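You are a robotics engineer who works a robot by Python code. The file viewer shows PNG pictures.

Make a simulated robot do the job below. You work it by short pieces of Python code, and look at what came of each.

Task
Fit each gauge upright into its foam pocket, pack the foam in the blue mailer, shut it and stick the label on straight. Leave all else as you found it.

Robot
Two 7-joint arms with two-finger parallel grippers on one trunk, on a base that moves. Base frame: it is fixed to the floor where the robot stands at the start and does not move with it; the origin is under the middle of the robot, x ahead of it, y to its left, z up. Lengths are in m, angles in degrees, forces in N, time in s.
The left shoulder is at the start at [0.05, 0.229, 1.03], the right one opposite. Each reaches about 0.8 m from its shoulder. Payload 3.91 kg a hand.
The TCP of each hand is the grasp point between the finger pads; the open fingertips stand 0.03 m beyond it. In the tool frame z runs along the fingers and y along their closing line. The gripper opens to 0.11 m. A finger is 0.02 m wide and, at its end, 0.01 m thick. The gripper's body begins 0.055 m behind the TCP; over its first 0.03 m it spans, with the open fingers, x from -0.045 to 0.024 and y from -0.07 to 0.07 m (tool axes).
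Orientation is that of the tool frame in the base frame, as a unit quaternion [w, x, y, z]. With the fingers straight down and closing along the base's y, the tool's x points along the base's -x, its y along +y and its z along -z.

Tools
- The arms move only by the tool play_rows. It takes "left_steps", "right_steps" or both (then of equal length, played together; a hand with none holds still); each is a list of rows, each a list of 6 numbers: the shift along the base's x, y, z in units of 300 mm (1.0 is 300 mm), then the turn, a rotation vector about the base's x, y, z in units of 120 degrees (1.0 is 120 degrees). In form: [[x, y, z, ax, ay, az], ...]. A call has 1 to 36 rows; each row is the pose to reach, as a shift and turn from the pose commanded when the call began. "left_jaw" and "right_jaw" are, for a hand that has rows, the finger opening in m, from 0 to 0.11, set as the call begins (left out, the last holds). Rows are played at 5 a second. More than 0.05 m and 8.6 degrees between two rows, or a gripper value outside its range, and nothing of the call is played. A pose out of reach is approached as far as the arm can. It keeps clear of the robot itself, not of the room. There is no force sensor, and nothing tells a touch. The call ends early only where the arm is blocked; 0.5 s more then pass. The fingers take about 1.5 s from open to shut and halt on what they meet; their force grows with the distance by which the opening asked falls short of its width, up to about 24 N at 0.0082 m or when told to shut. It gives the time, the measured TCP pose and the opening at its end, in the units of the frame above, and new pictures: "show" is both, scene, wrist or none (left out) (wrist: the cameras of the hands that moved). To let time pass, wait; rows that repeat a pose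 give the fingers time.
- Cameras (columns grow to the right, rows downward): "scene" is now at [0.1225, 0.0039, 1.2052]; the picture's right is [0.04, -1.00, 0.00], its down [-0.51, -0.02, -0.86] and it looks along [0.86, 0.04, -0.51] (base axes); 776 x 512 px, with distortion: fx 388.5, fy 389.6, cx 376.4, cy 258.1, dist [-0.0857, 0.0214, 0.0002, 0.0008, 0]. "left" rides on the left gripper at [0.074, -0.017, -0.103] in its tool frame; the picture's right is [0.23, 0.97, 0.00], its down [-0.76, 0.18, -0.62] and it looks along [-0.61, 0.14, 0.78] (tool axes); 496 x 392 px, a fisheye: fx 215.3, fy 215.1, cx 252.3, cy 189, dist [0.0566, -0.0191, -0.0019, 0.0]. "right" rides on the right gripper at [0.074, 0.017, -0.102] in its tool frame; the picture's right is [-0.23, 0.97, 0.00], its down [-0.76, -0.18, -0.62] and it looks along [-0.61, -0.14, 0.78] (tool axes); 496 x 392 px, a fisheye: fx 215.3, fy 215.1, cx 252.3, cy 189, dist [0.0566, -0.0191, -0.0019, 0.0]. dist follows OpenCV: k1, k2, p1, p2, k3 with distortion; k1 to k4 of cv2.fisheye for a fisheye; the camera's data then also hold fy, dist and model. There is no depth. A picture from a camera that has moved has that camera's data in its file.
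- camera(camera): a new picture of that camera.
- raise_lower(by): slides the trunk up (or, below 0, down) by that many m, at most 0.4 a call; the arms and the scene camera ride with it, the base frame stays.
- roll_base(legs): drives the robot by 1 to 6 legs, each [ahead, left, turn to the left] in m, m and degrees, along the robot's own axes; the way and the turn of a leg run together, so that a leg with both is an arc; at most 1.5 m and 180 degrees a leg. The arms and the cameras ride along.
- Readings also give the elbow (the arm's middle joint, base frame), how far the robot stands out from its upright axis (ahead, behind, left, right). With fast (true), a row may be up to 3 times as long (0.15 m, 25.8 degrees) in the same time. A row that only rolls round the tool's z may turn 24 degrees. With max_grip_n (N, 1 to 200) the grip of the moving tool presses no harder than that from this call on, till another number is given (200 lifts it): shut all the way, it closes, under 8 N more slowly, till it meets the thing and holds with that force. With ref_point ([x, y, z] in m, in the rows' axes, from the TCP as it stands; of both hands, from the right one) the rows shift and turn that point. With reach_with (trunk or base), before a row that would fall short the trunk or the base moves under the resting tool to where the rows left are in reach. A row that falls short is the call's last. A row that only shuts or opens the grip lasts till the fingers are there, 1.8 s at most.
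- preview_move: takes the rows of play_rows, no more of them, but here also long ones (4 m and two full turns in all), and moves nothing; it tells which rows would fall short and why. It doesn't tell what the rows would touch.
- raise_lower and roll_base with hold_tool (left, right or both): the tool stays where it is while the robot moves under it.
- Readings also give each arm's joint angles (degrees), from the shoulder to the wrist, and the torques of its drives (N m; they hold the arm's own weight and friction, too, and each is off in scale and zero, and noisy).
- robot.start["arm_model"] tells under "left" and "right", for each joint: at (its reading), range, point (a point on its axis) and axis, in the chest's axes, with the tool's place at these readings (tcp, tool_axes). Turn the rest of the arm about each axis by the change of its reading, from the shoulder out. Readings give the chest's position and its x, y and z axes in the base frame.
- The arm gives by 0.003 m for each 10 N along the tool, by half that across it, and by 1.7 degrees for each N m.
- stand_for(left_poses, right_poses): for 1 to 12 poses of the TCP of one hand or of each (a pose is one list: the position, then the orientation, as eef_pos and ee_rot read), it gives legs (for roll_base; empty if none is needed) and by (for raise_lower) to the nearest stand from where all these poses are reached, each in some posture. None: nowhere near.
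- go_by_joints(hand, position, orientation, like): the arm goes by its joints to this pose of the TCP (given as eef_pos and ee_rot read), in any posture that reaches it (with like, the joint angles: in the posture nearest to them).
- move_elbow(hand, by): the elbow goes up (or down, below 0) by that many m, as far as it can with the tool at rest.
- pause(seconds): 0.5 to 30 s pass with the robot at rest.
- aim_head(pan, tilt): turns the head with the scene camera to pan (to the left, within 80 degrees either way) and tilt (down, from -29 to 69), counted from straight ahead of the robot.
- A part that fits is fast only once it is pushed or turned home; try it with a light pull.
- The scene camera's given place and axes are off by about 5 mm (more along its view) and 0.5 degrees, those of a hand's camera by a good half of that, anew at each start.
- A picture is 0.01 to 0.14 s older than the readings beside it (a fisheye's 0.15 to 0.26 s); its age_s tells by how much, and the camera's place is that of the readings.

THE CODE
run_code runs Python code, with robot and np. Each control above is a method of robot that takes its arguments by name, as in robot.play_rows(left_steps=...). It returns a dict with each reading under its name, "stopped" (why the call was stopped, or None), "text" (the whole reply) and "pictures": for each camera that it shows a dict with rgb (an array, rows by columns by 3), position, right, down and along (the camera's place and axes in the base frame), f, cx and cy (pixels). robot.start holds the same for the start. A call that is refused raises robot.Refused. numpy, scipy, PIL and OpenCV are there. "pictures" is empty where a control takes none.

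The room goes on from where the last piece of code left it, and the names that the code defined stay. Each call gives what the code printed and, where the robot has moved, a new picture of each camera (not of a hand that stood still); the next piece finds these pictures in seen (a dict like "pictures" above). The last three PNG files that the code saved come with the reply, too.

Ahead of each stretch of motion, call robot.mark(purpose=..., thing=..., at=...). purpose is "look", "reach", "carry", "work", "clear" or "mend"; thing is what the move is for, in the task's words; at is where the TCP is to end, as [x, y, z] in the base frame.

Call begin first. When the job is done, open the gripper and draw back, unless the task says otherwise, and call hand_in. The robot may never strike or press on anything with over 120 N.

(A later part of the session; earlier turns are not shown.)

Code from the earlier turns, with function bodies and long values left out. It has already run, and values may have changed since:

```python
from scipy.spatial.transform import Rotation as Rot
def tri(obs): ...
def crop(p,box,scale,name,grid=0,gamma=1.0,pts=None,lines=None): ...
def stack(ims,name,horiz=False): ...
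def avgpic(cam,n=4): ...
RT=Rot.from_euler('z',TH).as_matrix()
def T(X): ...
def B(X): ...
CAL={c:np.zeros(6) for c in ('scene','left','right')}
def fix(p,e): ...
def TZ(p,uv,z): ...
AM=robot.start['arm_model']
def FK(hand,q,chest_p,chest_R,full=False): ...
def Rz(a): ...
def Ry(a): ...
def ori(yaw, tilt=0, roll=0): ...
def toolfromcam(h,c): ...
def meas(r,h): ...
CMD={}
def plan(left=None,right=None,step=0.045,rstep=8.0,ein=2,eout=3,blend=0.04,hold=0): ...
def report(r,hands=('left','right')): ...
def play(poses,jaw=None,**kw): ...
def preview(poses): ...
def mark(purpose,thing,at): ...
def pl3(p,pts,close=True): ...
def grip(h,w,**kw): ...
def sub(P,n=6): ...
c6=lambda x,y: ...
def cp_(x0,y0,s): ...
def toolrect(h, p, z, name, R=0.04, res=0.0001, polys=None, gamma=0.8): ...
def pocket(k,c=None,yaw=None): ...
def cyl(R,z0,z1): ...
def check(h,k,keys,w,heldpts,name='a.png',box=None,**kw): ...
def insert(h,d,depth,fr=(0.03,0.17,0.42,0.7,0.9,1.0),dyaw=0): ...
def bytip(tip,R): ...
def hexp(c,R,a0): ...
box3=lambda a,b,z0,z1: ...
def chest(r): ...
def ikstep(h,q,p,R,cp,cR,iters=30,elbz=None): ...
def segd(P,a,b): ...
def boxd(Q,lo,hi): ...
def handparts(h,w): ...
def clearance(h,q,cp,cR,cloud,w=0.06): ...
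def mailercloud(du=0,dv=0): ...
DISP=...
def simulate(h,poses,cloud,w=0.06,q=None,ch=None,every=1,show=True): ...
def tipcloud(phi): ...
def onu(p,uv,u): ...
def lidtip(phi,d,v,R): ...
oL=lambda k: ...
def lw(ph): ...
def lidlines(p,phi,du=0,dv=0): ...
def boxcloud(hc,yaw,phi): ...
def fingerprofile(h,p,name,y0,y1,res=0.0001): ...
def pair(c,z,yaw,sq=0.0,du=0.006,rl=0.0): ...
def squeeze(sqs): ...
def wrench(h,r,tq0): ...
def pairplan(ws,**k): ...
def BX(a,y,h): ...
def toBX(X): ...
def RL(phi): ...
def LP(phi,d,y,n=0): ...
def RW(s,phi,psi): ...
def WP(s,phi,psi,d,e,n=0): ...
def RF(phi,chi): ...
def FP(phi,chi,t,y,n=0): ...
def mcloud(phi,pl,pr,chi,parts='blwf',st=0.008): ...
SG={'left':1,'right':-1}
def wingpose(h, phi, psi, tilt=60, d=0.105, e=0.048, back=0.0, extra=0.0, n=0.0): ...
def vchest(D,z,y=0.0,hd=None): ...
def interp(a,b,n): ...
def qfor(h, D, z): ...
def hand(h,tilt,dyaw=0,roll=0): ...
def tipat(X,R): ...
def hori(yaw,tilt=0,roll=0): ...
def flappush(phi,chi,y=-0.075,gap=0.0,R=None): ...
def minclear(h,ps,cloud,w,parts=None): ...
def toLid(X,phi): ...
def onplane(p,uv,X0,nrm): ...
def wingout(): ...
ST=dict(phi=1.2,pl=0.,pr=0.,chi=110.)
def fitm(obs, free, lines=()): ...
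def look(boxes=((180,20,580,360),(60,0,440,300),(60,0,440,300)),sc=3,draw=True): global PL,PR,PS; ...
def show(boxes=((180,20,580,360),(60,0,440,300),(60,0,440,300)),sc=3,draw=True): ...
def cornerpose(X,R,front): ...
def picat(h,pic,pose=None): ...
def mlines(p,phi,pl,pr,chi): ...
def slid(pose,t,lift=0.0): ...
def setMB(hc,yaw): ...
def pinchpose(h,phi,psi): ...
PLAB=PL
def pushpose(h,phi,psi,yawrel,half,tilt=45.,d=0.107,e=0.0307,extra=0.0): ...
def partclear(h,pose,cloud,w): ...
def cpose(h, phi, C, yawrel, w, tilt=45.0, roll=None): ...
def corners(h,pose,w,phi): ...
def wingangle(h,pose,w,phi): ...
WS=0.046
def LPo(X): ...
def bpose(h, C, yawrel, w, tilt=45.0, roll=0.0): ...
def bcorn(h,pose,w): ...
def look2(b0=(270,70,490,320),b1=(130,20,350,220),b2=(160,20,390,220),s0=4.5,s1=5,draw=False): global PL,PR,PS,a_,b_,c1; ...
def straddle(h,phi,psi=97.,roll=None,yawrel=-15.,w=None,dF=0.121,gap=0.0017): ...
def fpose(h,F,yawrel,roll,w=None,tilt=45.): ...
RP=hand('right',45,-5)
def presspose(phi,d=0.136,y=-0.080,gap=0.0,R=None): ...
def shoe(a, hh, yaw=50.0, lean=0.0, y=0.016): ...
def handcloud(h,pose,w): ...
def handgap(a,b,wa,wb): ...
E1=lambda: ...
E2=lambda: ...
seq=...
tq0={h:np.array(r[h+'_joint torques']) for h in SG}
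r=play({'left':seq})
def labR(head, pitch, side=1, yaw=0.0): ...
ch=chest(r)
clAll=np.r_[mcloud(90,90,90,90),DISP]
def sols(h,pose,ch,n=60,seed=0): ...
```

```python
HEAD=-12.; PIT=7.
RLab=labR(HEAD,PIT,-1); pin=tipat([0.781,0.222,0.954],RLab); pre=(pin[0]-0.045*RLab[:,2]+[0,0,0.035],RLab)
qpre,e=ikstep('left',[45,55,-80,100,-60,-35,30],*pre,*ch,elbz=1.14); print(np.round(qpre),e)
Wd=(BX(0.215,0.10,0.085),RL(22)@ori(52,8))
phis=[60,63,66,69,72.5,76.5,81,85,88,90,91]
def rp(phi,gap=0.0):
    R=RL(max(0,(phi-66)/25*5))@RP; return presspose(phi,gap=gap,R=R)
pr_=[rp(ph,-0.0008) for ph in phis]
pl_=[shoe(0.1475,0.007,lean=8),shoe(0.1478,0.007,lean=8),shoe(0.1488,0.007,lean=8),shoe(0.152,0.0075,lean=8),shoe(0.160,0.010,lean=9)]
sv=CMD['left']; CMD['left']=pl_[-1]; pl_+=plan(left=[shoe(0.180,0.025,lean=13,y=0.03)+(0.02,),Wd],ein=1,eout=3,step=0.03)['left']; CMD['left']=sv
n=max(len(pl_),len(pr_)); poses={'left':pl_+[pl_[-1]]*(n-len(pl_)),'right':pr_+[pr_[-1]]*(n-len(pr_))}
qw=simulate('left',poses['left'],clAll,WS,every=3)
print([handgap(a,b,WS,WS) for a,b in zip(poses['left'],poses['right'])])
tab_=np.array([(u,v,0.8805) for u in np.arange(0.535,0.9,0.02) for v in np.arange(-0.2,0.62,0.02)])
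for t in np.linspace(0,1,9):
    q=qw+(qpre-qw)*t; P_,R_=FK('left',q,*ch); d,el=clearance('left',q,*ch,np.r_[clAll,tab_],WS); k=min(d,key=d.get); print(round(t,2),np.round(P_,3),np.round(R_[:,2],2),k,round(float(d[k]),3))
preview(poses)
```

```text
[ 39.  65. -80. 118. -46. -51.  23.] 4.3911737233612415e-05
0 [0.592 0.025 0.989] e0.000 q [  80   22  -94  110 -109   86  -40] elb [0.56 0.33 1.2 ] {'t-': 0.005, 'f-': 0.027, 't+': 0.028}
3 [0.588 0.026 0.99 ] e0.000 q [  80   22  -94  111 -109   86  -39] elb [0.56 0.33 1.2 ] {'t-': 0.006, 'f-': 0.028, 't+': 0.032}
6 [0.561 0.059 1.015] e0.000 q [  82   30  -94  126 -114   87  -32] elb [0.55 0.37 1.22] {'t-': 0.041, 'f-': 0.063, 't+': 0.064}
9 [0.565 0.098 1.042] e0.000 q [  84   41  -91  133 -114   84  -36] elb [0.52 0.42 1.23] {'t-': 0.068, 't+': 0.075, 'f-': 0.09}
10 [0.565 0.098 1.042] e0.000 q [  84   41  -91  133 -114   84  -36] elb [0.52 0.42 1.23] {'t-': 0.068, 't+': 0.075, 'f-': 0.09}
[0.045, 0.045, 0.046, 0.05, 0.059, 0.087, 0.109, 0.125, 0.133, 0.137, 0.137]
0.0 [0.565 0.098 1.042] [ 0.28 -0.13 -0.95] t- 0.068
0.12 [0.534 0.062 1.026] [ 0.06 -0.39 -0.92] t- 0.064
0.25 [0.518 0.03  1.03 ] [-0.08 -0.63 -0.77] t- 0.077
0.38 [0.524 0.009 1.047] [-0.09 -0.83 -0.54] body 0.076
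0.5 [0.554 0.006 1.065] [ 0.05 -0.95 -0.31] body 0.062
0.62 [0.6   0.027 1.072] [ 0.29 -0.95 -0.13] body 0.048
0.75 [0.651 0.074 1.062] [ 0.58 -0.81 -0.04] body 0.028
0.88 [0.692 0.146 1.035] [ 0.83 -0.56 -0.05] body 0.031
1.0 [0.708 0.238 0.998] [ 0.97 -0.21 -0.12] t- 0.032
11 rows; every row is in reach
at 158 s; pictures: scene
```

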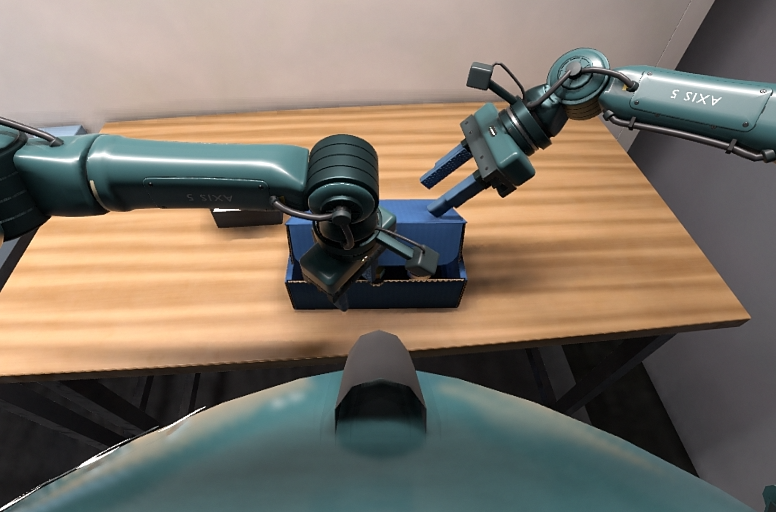

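```python
Wd=(np.array([0.56,0.175,1.05]),RL(15)@ori(62,28))
pl_=[shoe(0.1475,0.007,lean=8),shoe(0.1478,0.007,lean=8),shoe(0.1488,0.007,lean=8),shoe(0.152,0.0075,lean=8),shoe(0.160,0.010,lean=9)]
sv=CMD['left']; CMD['left']=pl_[-1]; pl_+=plan(left=[shoe(0.180,0.027,lean=11,y=0.035)+(0.02,),Wd],ein=1,eout=3,step=0.04)['left']; CMD['left']=sv
n=max(len(pl_),len(pr_)); poses={'left':pl_+[pl_[-1]]*(n-len(pl_)),'right':pr_+[pr_[-1]]*(n-len(pr_))}
qw=simulate('left',poses['left'],clAll,WS,every=2)
for t in np.linspace(0,1,9):
    q=qw+(qpre-qw)*t; P_,R_=FK('left',q,*ch); d,el=clearance('left',q,*ch,np.r_[clAll,tab_],WS); k=min(d,key=d.get); print(round(t,2),np.round(P_,3),np.round(R_[:,2],2),k,round(float(d[k]),3))
mark('work','mailer lid',pr_[-1][0])
r=play(poses)
for h in SG: print(h,'force',np.round(wrench(h,r,tq0[h]),1))
ST.update(phi=90.,chi=90.)
look2(b0=(250,170,500,330),b1=(100,0,400,230),b2=(90,0,390,230),s0=4.5,s1=3.8,draw=False)
```

```text
0 [0.592 0.025 0.989] e0.000 q [  80   22  -94  110 -109   86  -40] elb [0.56 0.33 1.2 ] {'t-': 0.005, 'f-': 0.027, 't+': 0.028}
2 [0.591 0.026 0.989] e0.000 q [  80   22  -94  110 -109   86  -40] elb [0.56 0.33 1.2 ] {'t-': 0.005, 'f-': 0.027, 't+': 0.029}
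4 [0.579 0.026 0.991] e0.000 q [  80   22  -94  113 -110   87  -37] elb [0.56 0.33 1.2 ] {'t-': 0.01, 'f-': 0.032, 't+': 0.04}
6 [0.56  0.082 1.019] e0.000 q [  81   38  -90  126 -107   83  -38] elb [0.53 0.41 1.21] {'t-': 0.044, 'f-': 0.064, 't+': 0.071}
8 [0.56  0.144 1.04 ] e0.000 q [ 78  58 -84 130 -95  72 -52] elb [0.46 0.49 1.22] {'t-': 0.065, 'f-': 0.085, 't+': 0.093}
10 [0.56  0.175 1.05 ] e0.000 q [ 77  67 -82 129 -85  68 -61] elb [0.42 0.52 1.22] {'t-': 0.082, 'f-': 0.102, 't+': 0.113}
0.0 [0.56  0.175 1.05 ] [-0.01 -0.41 -0.91] t- 0.082
0.12 [0.564 0.135 1.051] [-0.01 -0.63 -0.77] t- 0.075
0.25 [0.576 0.107 1.059] [ 0.05 -0.8  -0.6 ] t- 0.078
0.38 [0.598 0.092 1.067] [ 0.17 -0.89 -0.42] t- 0.082
0.5 [0.626 0.092 1.071] [ 0.34 -0.9  -0.27] body 0.08
0.62 [0.657 0.108 1.067] [ 0.53 -0.83 -0.15] body 0.066
0.75 [0.685 0.14  1.053] [ 0.72 -0.68 -0.09] body 0.06
0.88 [0.704 0.184 1.029] [ 0.88 -0.47 -0.08] t- 0.052
1.0 [0.708 0.238 0.998] [ 0.97 -0.21 -0.12] t- 0.032
t 160.4 stopped None chest [0.1974 0.0288 1.2538]
left pos [0.5589 0.1747 1.0498] err mm [-1.1 -0.3 -0.2] ypr [57.35 21.51 13.4 ] rerr [-0.2 -0.1  0.1] w 0.0457 
   q [76.6, 67.6, -82.1, 129.2, -85.5, 67.7, -61.5] tq [5.98, 1.34, 5.96, 1.4, 0.16, -0.61, -0.02] elbow [0.4191 0.5197 1.2265]
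right pos [ 0.6564 -0.1036  0.9874] err mm [-1.4 -0.8  1.6] ypr [-92.73  45.21  -4.63] rerr [0.2 0.4 0.3] w 0.0463 
   q [82.6, 46.5, -104.4, 97.0, -57.4, 38.6, -66.2] tq [14.11, 1.33, 5.77, -0.38, -0.06, -0.43, 0.02] elbow [ 0.4327 -0.433   1.2173]
left force [-0.1 -3.9 -4.5]
right force [ 1.8 -1.  -0.1]
at 160 s; pictures: scene, right, left, a.png, b.png, c.png
```

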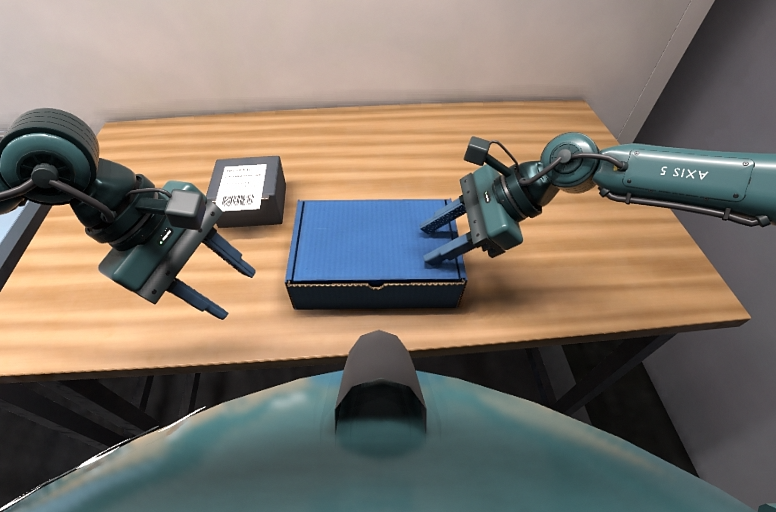

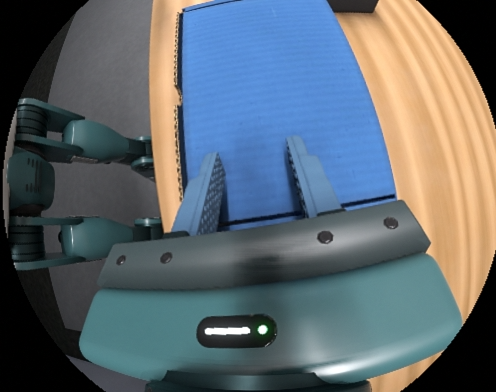

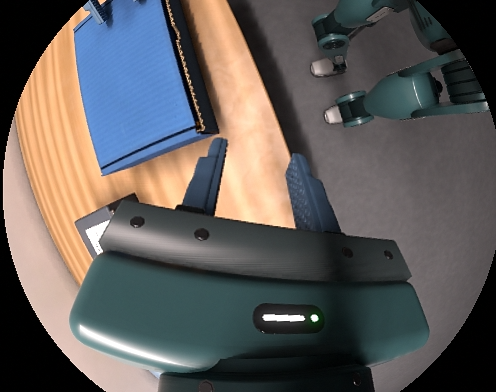

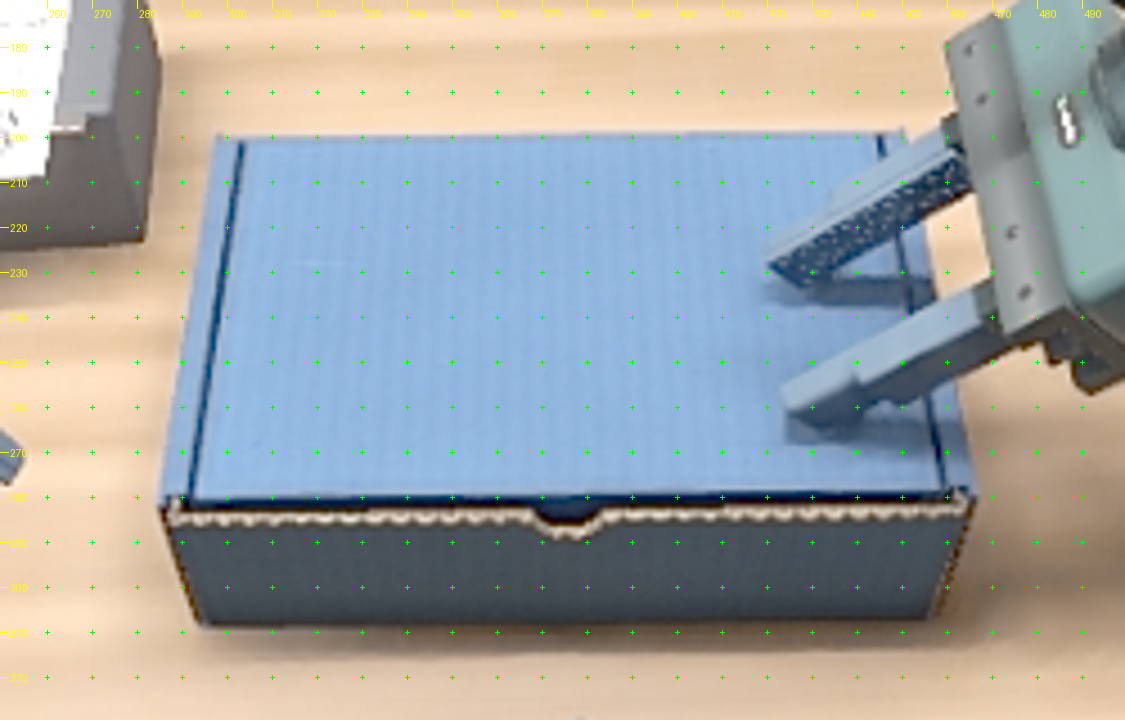

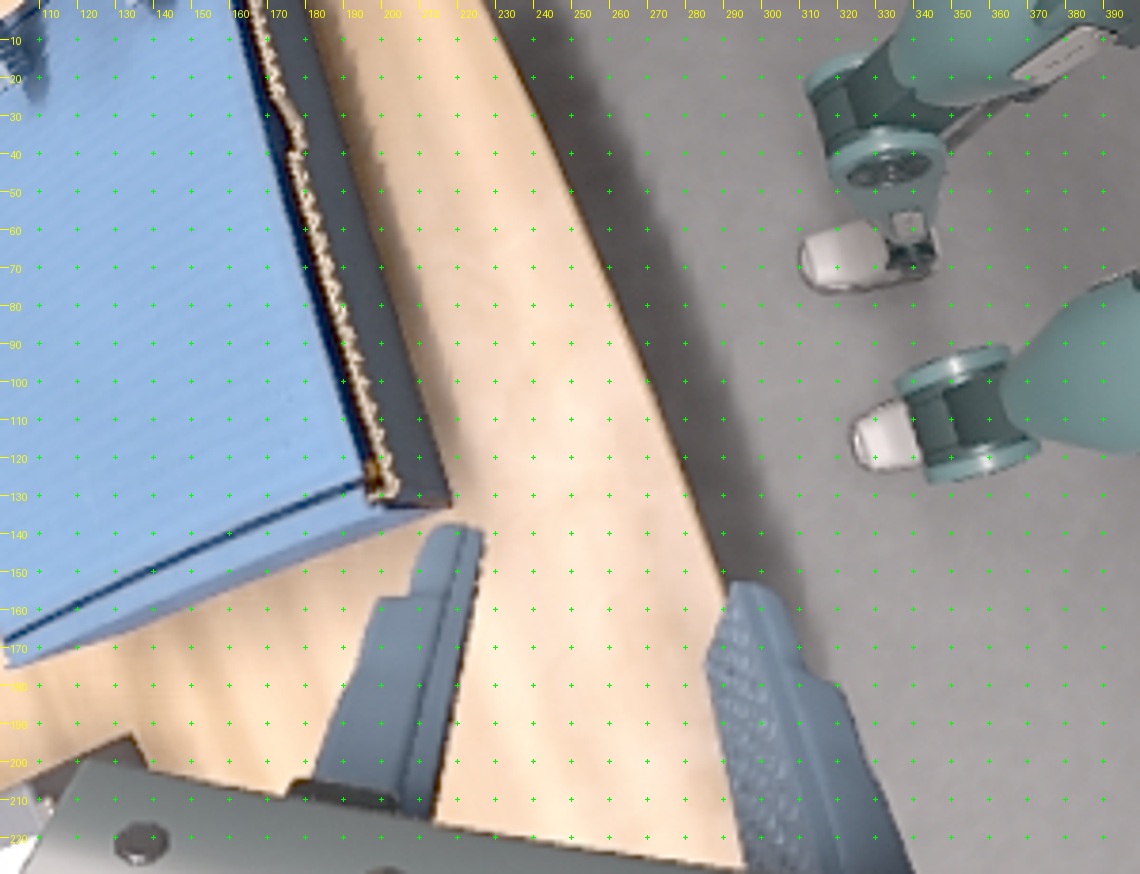

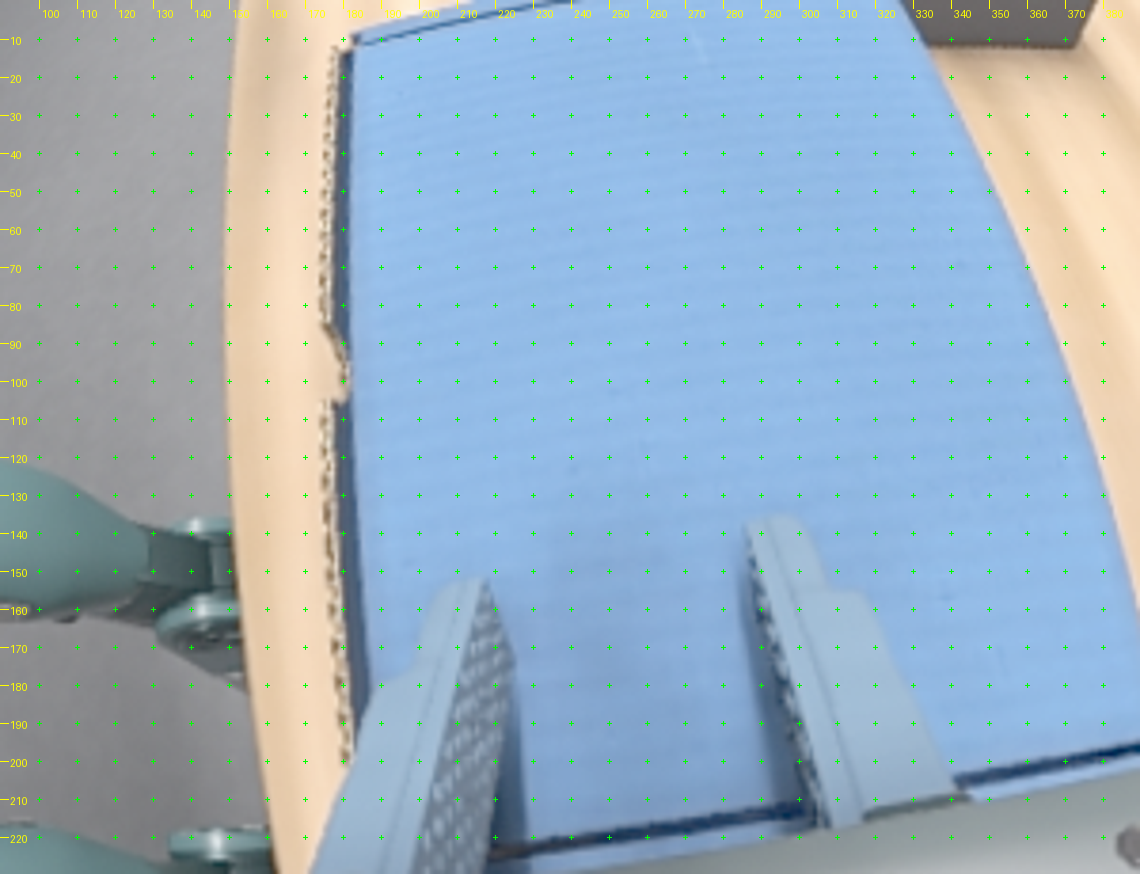

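```python
p0,R0_=CMD['right']
mark('work','mailer lid',p0-[0,0,0.004])
r=play({'right':[(p0-[0,0,0.0025],R0_),(p0-[0,0,0.004],R0_)]})
print('force',np.round(wrench('right',r,tq0['right']),1))
PSa=fix(avgpic('scene'),CAL['scene']); PLa=picat('left',avgpic('left'))
Rw=hand('right',35,-15)
Wr=(BX(0.09,-0.115,0.07),Rw)
mark('clear','mailer lid',Wr[0])
r=play(plan(right=[(p0+[0,0,0.015],R0_,0.012),Wr],step=0.03,ein=2,eout=2))
PS=fix(avgpic('scene'),CAL['scene']); PL=picat('left',avgpic('left')); PR=picat('right',avgpic('right'))
stack([crop(P_,(275,255,480,320),5.5,None,gamma=0.5,grid=10) for P_ in (PSa,PS)],'a.png')
stack([crop(P_,(130,70,250,170),6,None,gamma=0.5,grid=10) for P_ in (PLa,PL)],'b.png')
```

```text
t 161.1 stopped None chest [0.1973 0.0288 1.2538]
right pos [ 0.6585 -0.1028  0.9825] err mm [0.7 0.  0.7] ypr [-92.77  45.29  -4.7 ] rerr [0.3 0.3 0.3] w 0.0462 
   q [82.0, 46.3, -104.4, 96.5, -57.4, 38.4, -66.7] tq [13.3, 0.49, 5.71, -0.39, -0.09, -0.56, 0.06] elbow [ 0.434  -0.4327  1.2186]
force [ 2.8  1.1 -2. ]
t 162.4 stopped None chest [0.1958 0.0285 1.2564]
right pos [ 0.6748 -0.1247  1.0261] err mm [ 0.2  0.8 -0.6] ypr [-79.33  35.2   -0.26] rerr [ 0.2 -0.2 -0.3] w 0.0457 
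   q [90.9, 40.2, -104.8, 86.1, -53.8, 61.1, -73.0] tq [15.86, 0.29, 5.98, -0.39, 0.4, -0.23, 0.15] elbow [ 0.4606 -0.4057  1.2564]
at 162 s; pictures: scene, right, a.png, b.png
```

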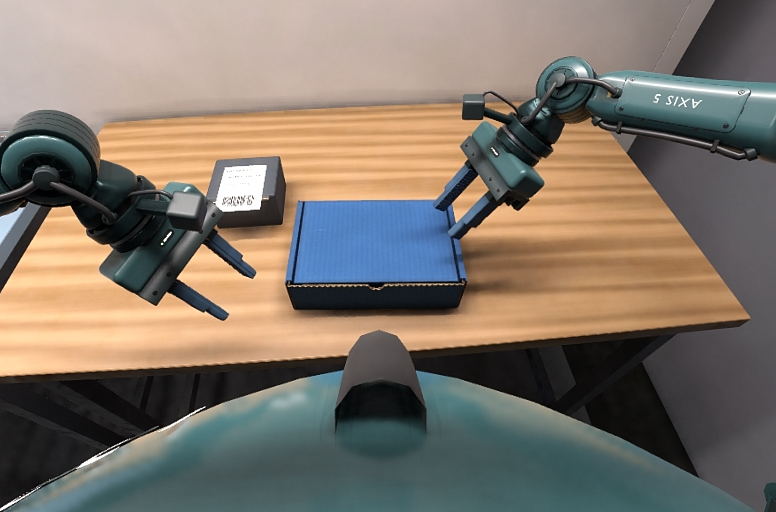

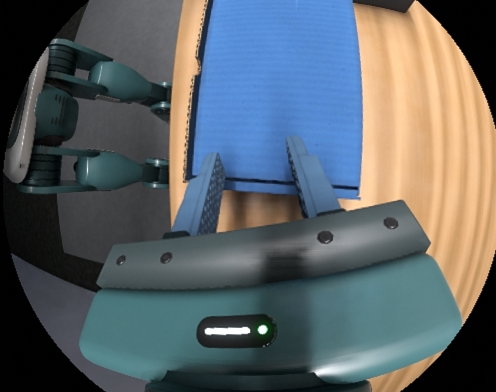

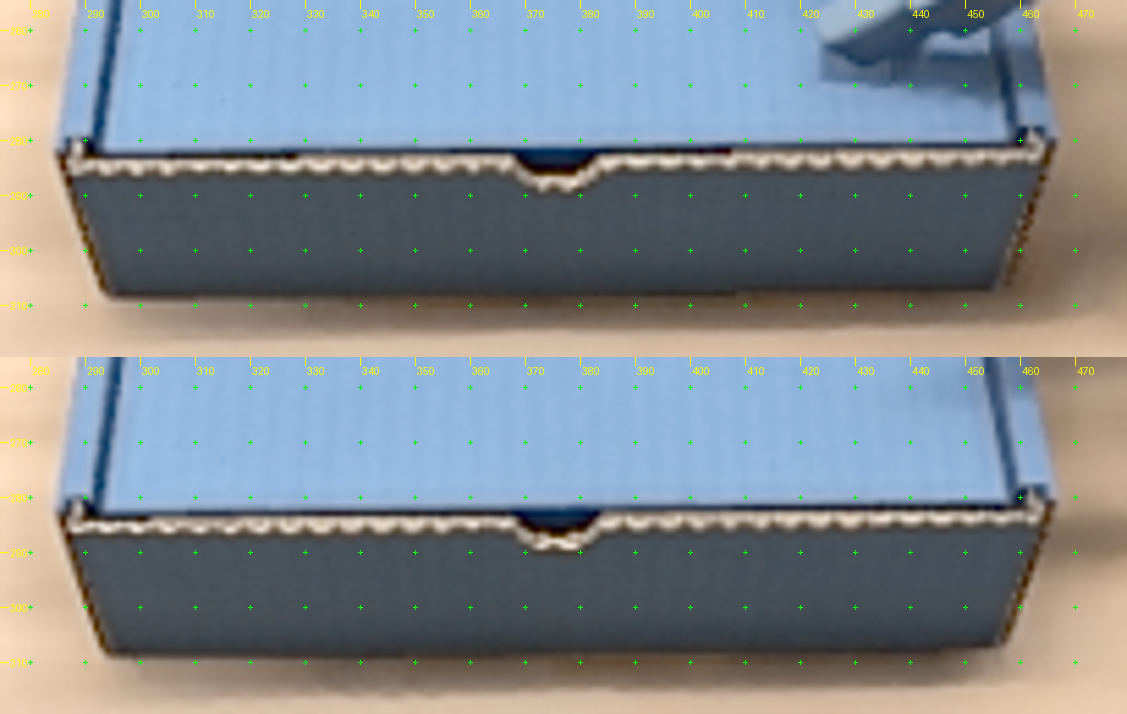

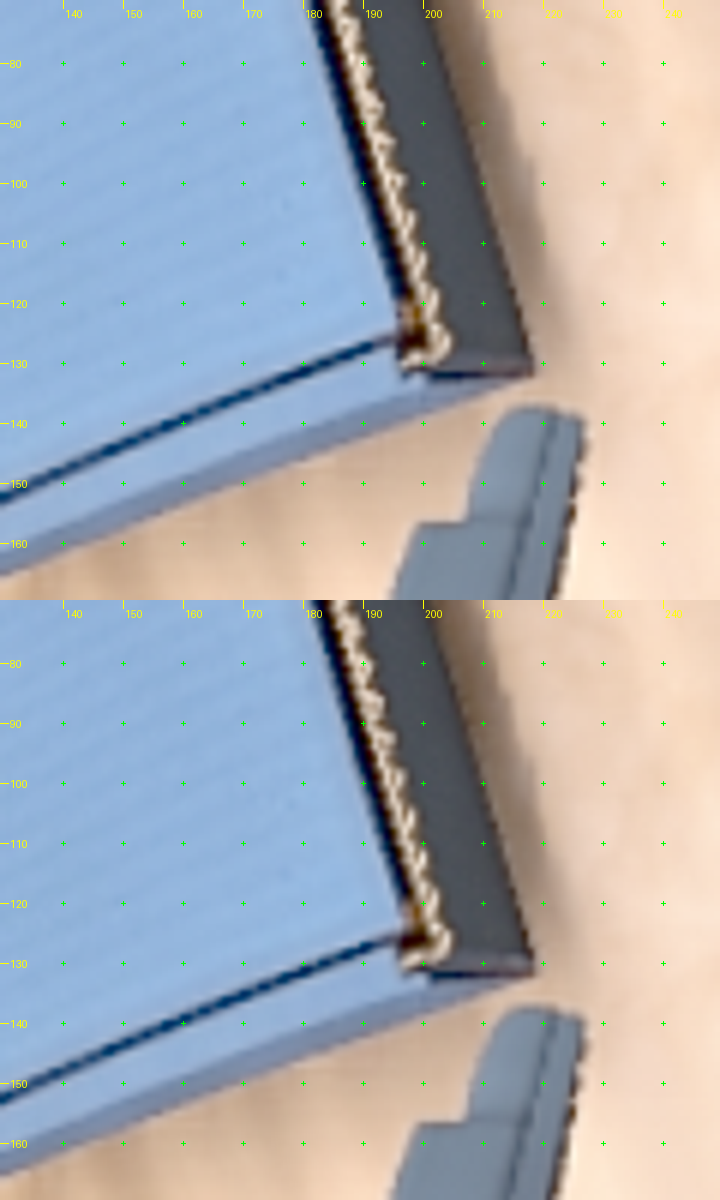

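```python
def quat(R):
    x,y,z,w=Rot.from_matrix(RT@R).as_quat(); return [float(w),float(x),float(y),float(z)]
print(quat(meas(r,'left')[1]),r['left_ee_rot'])
mark('reach','label',pre[0])
r=robot.go_by_joints(hand='left',position=[float(x) for x in B(pre[0])],orientation=quat(pre[1]),like=[float(x) for x in qpre])
CMD['left']=pre; report(r,['left']); print(r['text'][:300])
PS=fix(avgpic('scene'),CAL['scene']); PL=fix(avgpic('left'),CAL['left']); print(toolfromcam('left',robot.camera(camera='left')['pictures']['left'])[0]-pre[0])
LAB=np.array([(0.8835,0.2503,0.954),(0.8826,0.1724,0.954),(0.7673,0.1733,0.954),(0.767,0.2501,0.954)])
crop(PS,(180,130,330,250),7,'a.png',gamma=1.0,grid=10,lines=[pl3(PS,sub(LAB))])
crop(PL,(100,0,400,230),3.8,'b.png',gamma=0.8,grid=10,lines=[pl3(PL,sub(LAB))])
crop(PLAB,(90,75,220,215),7,'c.png',gamma=1.0,grid=10,lines=[pl3(PLAB,sub(LAB))])
```

```text
[-0.0950198136969491, -0.48910198839798014, 0.8461764461854624, -0.18903941882866718] [-0.095, -0.489, 0.846, -0.189]
t 165.6 stopped None chest [0.1958 0.0286 1.2559]
left pos [0.7081 0.2378 0.9973] err mm [-0.1  0.2 -0.6] ypr [-89.39 -61.52 -82.91] rerr [-0.1  0.1 -0.2] w 0.0457 
   q [36.0, 64.3, -76.5, 117.6, -45.9, -50.0, 22.1] tq [5.94, 5.63, 5.85, 3.33, -0.76, -0.31, -0.03] elbow [0.3803 0.5135 1.1346]
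time: 165.6
left_eef_pos: [0.6836, 0.301, 0.9973]
left_ee_rot: [0.503, 0.554, 0.503, 0.432]
left_width: 0.0457
left_joint angles: [36.0, 64.3, -76.5, 117.6, -45.9, -50.0, 22.1]
left_joint torques: [5.94, 5.63, 5.85, 3.33, -0.76, -0.31, -0.03]
left_elbow: [0.3322, 0.5459, 1.1346]
right_eef_pos: [0.68
[-0.0015  0.0009  0.0004]
at 166 s; pictures: scene, left, a.png, b.png, c.png
```

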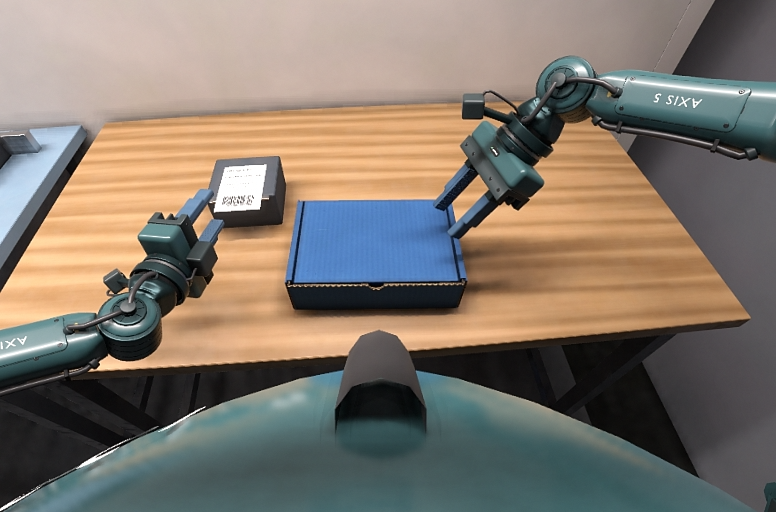

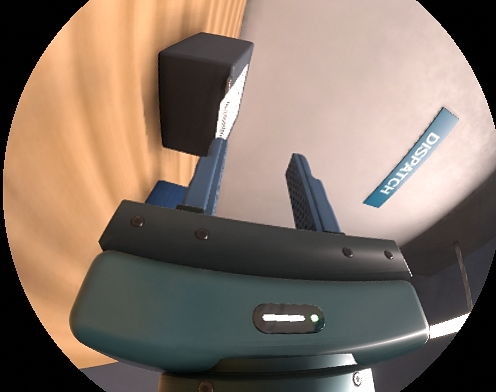

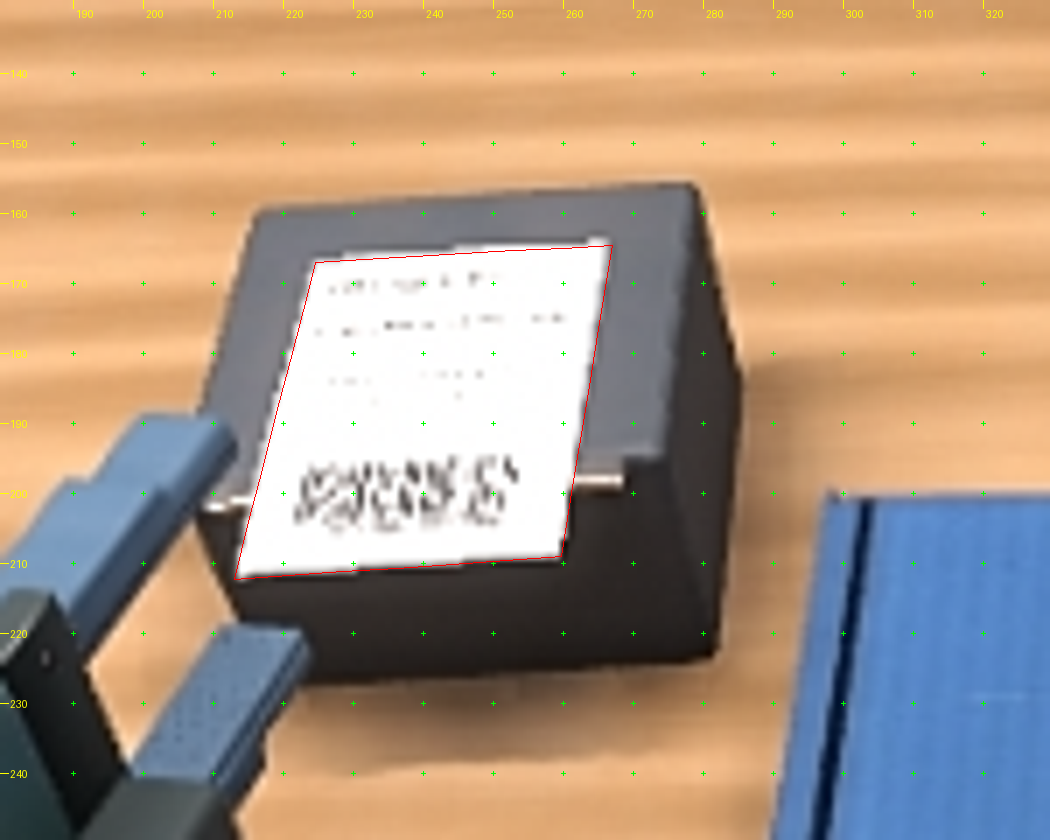

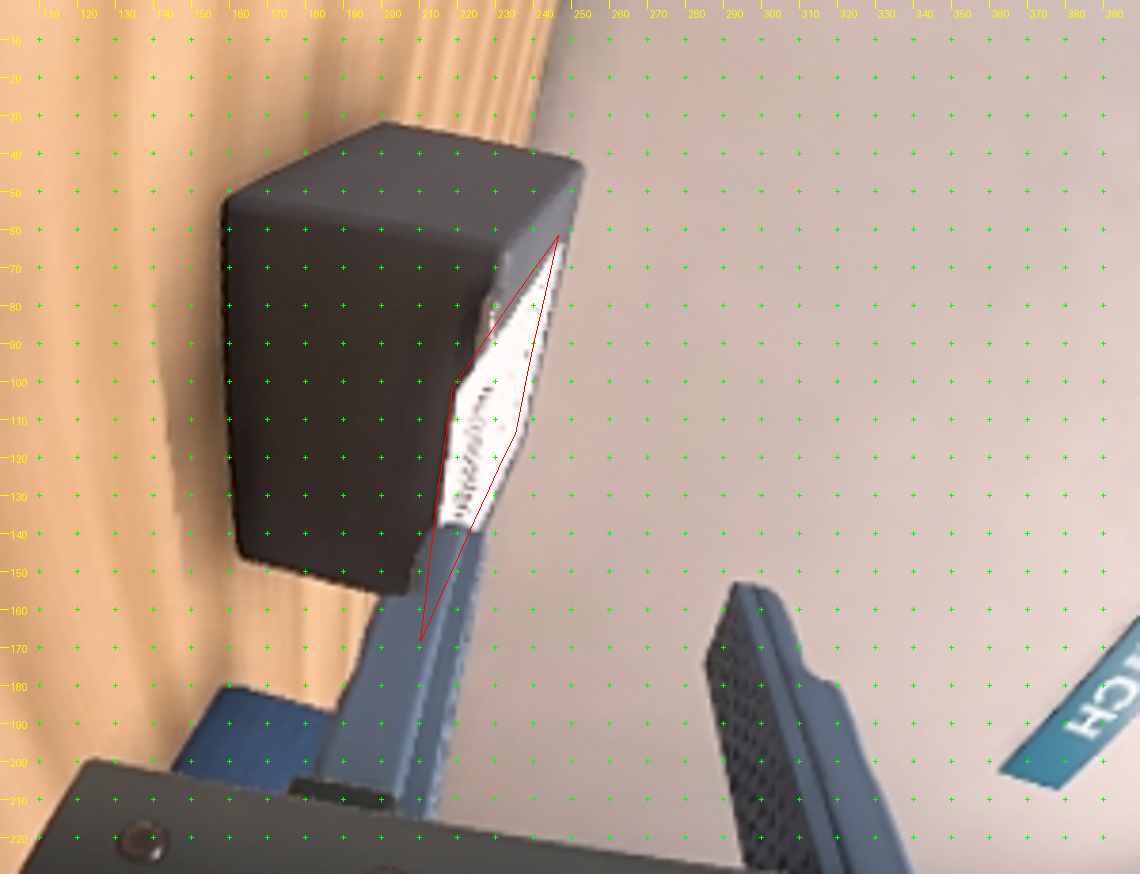

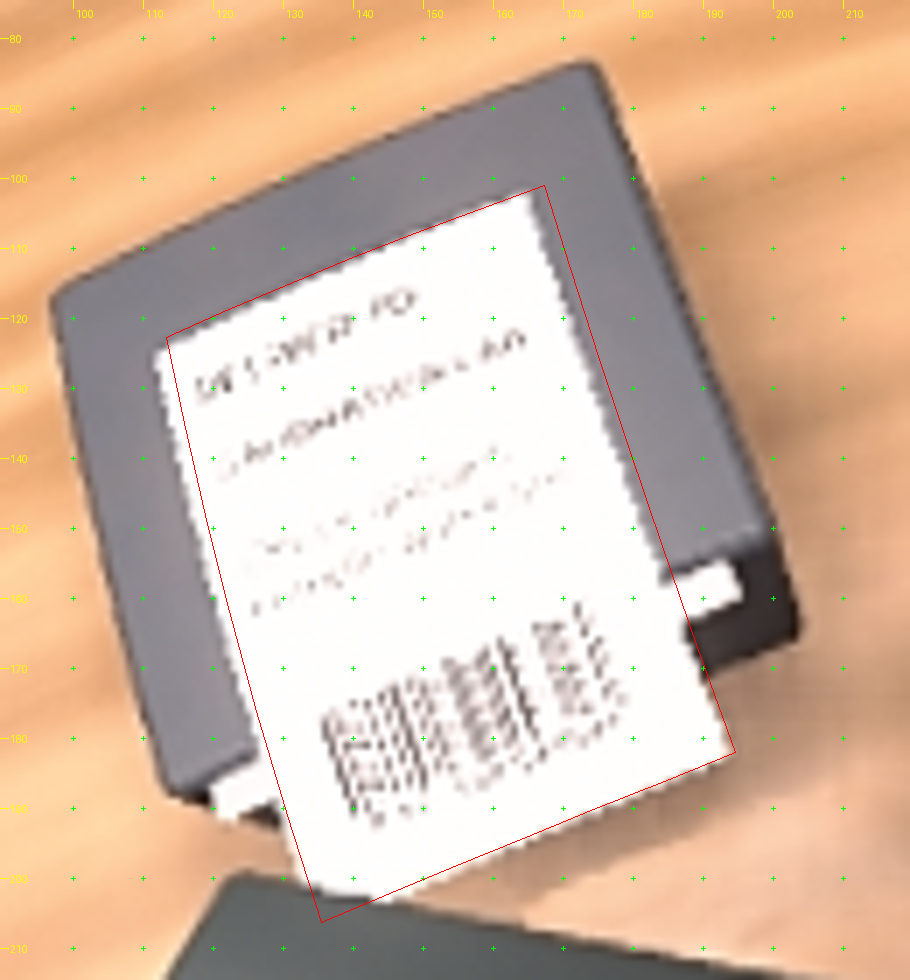

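```python
s_=cp_(180,130,7); l_=cp_(100,0,3.8); k_=cp_(90,75,7)
ST.update(lu=0.825,lv=0.212,lz=0.955,ly=0.,ll=0.116,lw=0.077,dz=0.0)
def LB(i,j): return np.array([ST['lu'],ST['lv'],ST['lz']+(ST['dz'] if i<0 else 0)])+Rz(ST['ly'])@np.array([i*ST['ll']/2,j*ST['lw']/2,0])
obs=[(PS,s_(315,259),lambda:LB(1,1)),(PS,s_(609,239),lambda:LB(1,-1)),(PS,s_(561,558),lambda:LB(-1,-1)),(PS,s_(234,581),lambda:LB(-1,1)),
     (PL,l_(563,240),lambda:LB(1,1)),(PL,l_(523,437),lambda:LB(1,-1)),(PL,l_(455,390),lambda:LB(-1,1)),
     (PLAB,k_(153,350),lambda:LB(1,1)),(PLAB,k_(530,190),lambda:LB(1,-1)),(PLAB,k_(735,755),lambda:LB(-1,-1))]
ln=[(PLAB,k_(300,878),lambda:LB(1,1),lambda:LB(-1,1)),(PLAB,k_(390,903),lambda:LB(-1,-1),lambda:LB(-1,1)),(PL,l_(438,520),lambda:LB(-1,-1),lambda:LB(-1,1))]
fitm(obs,['lu','lv','lz','ly','ll','lw','dz'],ln)
print([np.round(LB(i,j),4) for i,j in ((1,1),(1,-1),(-1,-1),(-1,1))])
for nm,o in (('bar left',[(PS,s_(204,508)),(PLAB,k_(216,806)),(PL,l_(488,296))]),('bar right',[(PS,s_(623,480)),(PLAB,k_(737,580))]),('disp front left top',[(PL,l_(503,247)),(PLAB,k_(163,790))]),('disp front right top',[(PS,s_(665,458)),(PLAB,k_(768,530))])):
    X_,e_=tri(o); print(nm,np.round(T(X_),4),e_)
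print(TZ(PL,l_(224,203),0.8805),TZ(PL,l_(240,555),0.8805))
```

```text
{'lu': 0.8232, 'lv': 0.2122, 'lz': 0.957, 'ly': 0.2928, 'll': 0.1142, 'lw': 0.077, 'dz': -0.0021} res [-1.1  0.4 -0.8  0.3 -0.2 -0.1 -0.4 -0.1  0.7 -0.4 -0.2 -0.4 -0.   0.2  0.9 -0.5  0.9 -0.1  0.2  0.3  0.4 -0.5  0.2]
[array([0.8801, 0.251 , 0.957 ]), array([0.8805, 0.174 , 0.957 ]), array([0.7664, 0.1734, 0.9549]), array([0.766 , 0.2504, 0.9549])]
bar left [0.7928 0.2621 0.9535] [array([ 0.1, -0. ]), array([0.5, 0.2]), array([ 0.6, -0.7])]
bar right [0.7967 0.1627 0.9499] [array([-0.2,  0.1]), array([ 0.2, -0.2])]
disp front left top [0.7997 0.2714 0.9532] [array([ 0.3, -0.3]), array([0.3, 0. ])]
disp front right top [0.8038 0.154  0.9493] [array([-0.6,  0.3]), array([ 0.6, -0.6])]
[0.8039 0.2682 0.8805] [0.8044 0.1509 0.8805]
at 166 s; pictures: none, as the robot has not moved
```

```python
PIT=4.; RLab=labR(HEAD,PIT,-1,yaw=0.3)
pin=tipat([0.7835,0.2125,0.9548],RLab)
poses=plan(left=[(pin[0]-0.034*RLab[:,2]+[0,0,0.002],RLab,0.02),pin],step=0.028,ein=2,eout=3)
labcl=np.array([(u,v,0.955) for u in np.arange(0.766,0.88,0.004) for v in np.arange(0.174,0.251,0.004)])
dcl=np.array([(u,v,z) for u in (0.791,0.802) for v in np.arange(0.152,0.272,0.004) for z in np.arange(0.882,0.954,0.004) if u>0.8 or z>0.945])
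print(minclear('left',poses['left'],labcl,0.024)); print(minclear('left',poses['left'],np.r_[dcl,tab_,mcloud(90,90,90,90)],0.024)); preview(poses)
mark('reach','label',pin[0])
r=play(poses,jaw={'left':0.024})
PS=fix(avgpic('scene'),CAL['scene']); PL=picat('left',avgpic('left'))
LAB=np.array([LB(i,j) for i,j in ((1,1),(1,-1),(-1,-1),(-1,1))])
crop(PS,(150,130,330,280),6,'a.png',gamma=1.0,grid=10)
crop(PL,(150,0,350,220),5,'b.png',gamma=0.7,grid=10,lines=[pl3(PL,sub(LAB))])
```

```text
[('t-', 0.027), ('t-', 0.017), ('t-', 0.01), ('t-', 0.011), ('t-', 0.011)]
[('body', 0.044), ('body', 0.025), ('body', 0.013), ('body', 0.011), ('t-', 0.007)]
5 rows; every row is in reach
t 167.0 stopped None chest [0.196  0.0285 1.2559]
left pos [0.7546 0.2177 0.9563] err mm [ 0.4 -0.9 -0.5] ypr [-91.01 -69.74 -86.01] rerr [ 0.1 -0.   0. ] w 0.0236 
   q [35.6, 52.9, -75.5, 101.7, -54.1, -47.3, 27.1] tq [7.87, 4.46, 5.91, 3.65, -0.6, -0.45, -0.15] elbow [0.4053 0.4767 1.0934]
at 167 s; pictures: scene, left, a.png, b.png
```

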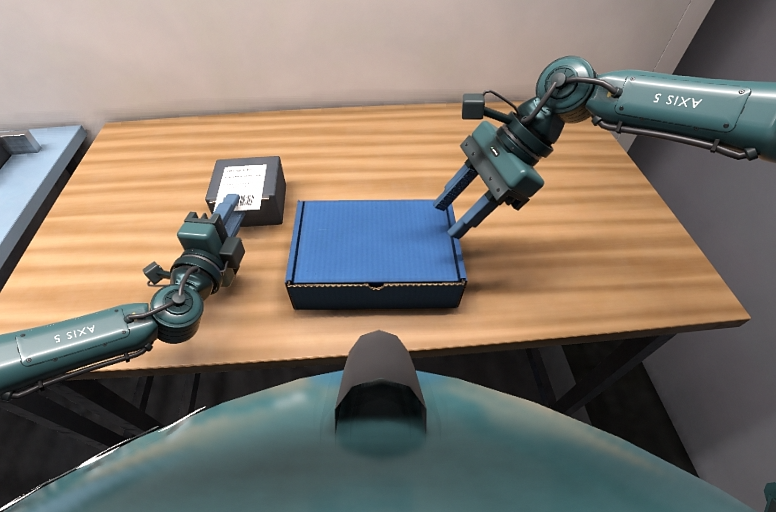

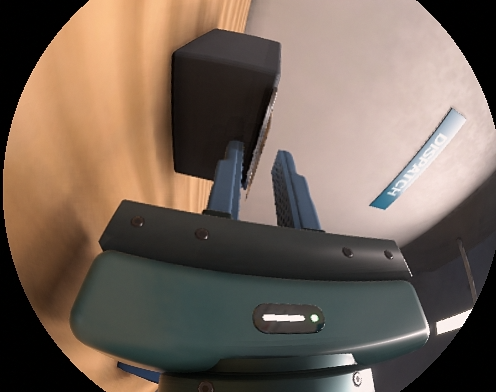

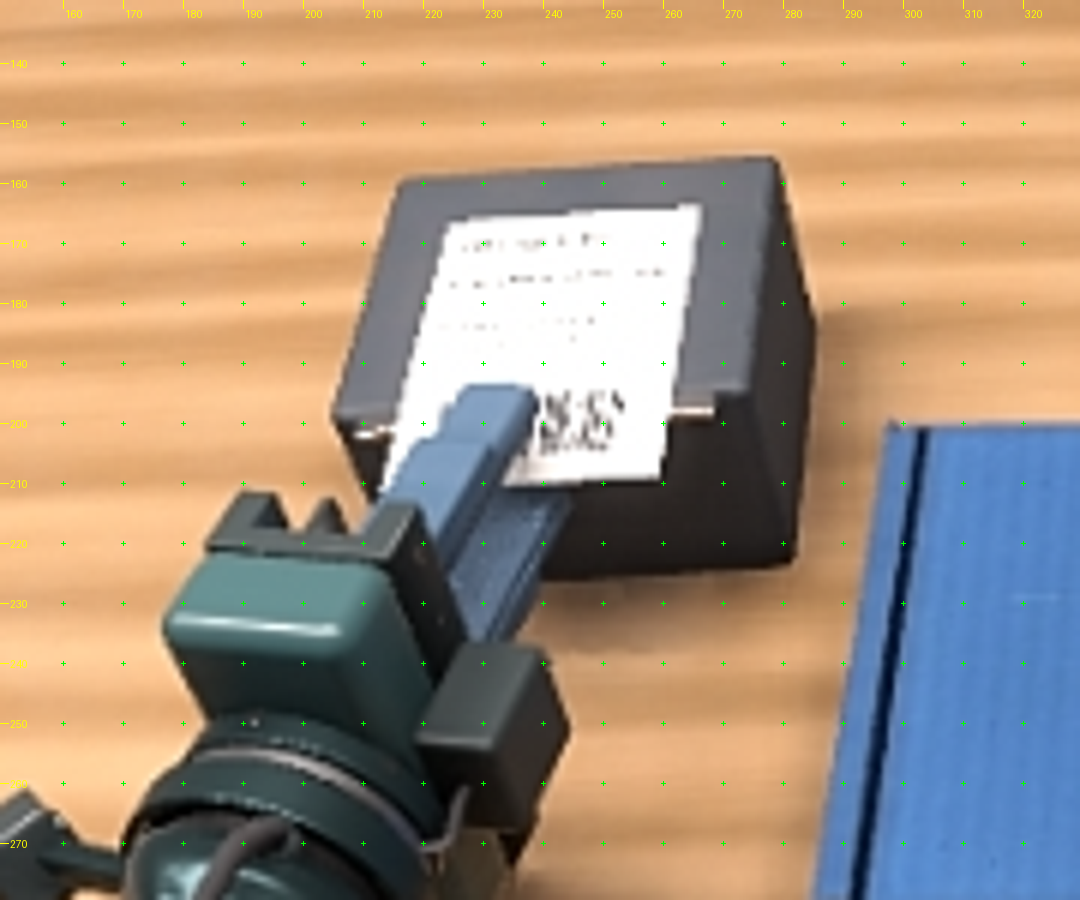

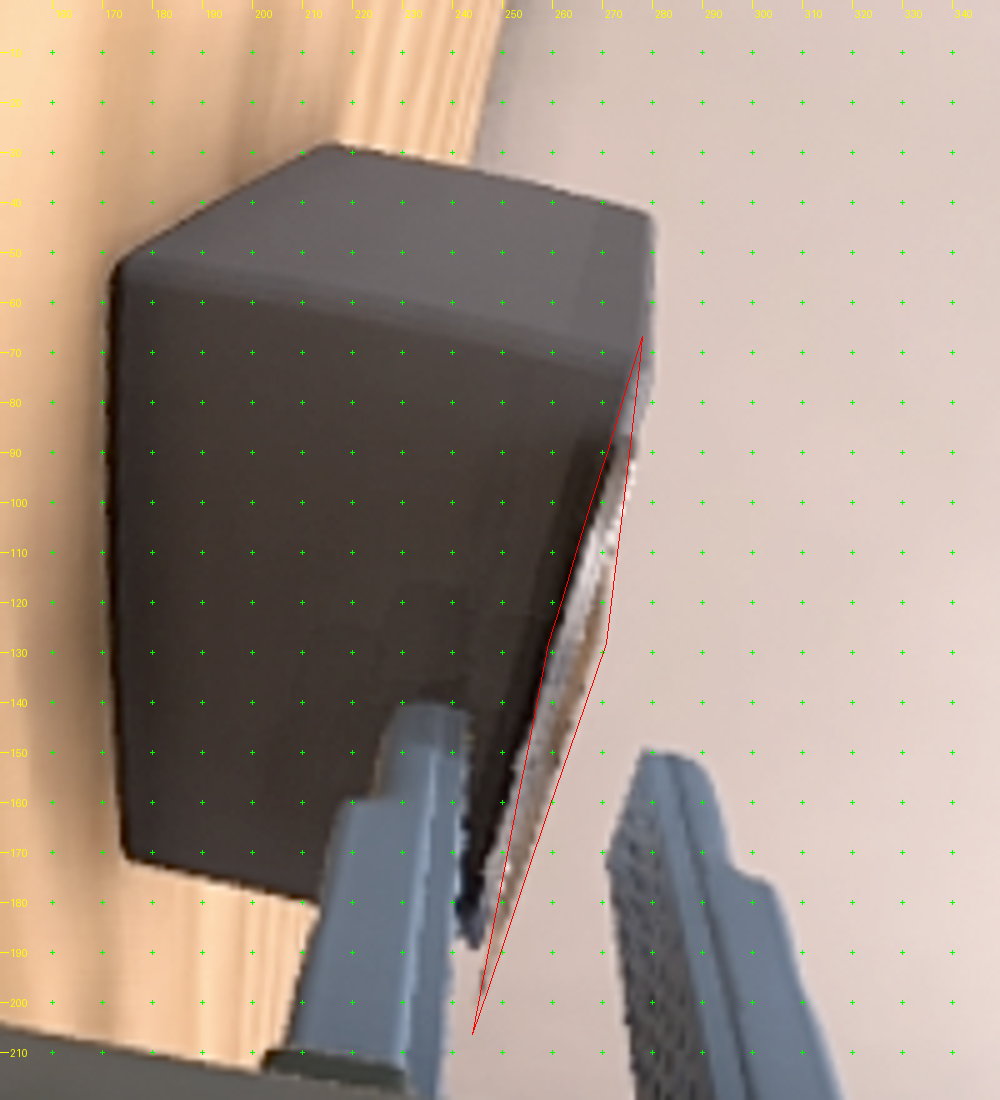

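```python
mark('reach','label',pin[0])
r=grip('left',0.0,max_grip_n=200)
tqL=np.array(r['left_joint torques'])
PL0=picat('left',avgpic('left')); PS0=fix(avgpic('scene'),CAL['scene'])
far=np.array([0.880,0.2125,0.956])
def peel(th,slack=0.0,extra=0.0):
    Q=Ry(th); tip=far+Q@(pin[0]+0.03*RLab[:,2]-far+[slack,0,0]); R=Ry(th+extra)@RLab
    return tipat(tip,R)
seq=[peel(2,0.0001),peel(5,0.0004),peel(8,0.0008)]
print([np.round(p+0.03*R[:,2],4) for p,R in seq])
mark('work','label',seq[-1][0])
r=play({'left':seq}); print('force',np.round(wrench('left',r,tqL),1))
PS=fix(avgpic('scene'),CAL['scene']); PL=picat('left',avgpic('left')); PR=picat('right',avgpic('right'))
stack([crop(P_,(180,145,310,235),6,None,gamma=1.0,grid=10) for P_ in (PS0,PS)],'a.png')
crop(PL,(150,0,350,220),5,'b.png',gamma=0.7,grid=10,lines=[pl3(PL,sub(LAB))])
crop(PL0,(150,0,350,220),4,'c.png',gamma=0.7,grid=10,lines=[pl3(PL0,sub(LAB))])
```

```text
t 167.7 stopped None chest [0.1955 0.0285 1.2559]
left pos [0.7547 0.2196 0.9576] err mm [0.5 1.  0.8] ypr [-90.05 -73.33 -86.47] rerr [ 0.  -0.5  0. ] w 0.0 
   q [35.7, 52.9, -75.5, 101.7, -54.4, -47.4, 27.2] tq [5.93, 4.76, 4.7, 3.27, -0.35, -0.13, -0.06] elbow [0.4053 0.4767 1.0934]
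[array([0.7836, 0.2125, 0.9582]), array([0.7842, 0.2125, 0.9632]), array([0.7851, 0.2125, 0.9681])]
t 168.7 stopped None chest [0.1959 0.0286 1.2559]
left pos [0.7575 0.2181 0.9754] err mm [ 1.2 -0.4  1.2] ypr [-90.67 -43.77 -78.18] rerr [ 0.1 -0.2 -0.1] w 0.0 
   q [40.5, 56.1, -75.9, 107.6, -35.8, -45.2, 15.8] tq [7.35, 4.39, 6.16, 3.14, -0.79, -0.26, -0.11] elbow [0.412  0.49   1.1149]
force [ 2.6 -0.6  2. ]
at 169 s; pictures: scene, left, a.png, b.png, c.png
```

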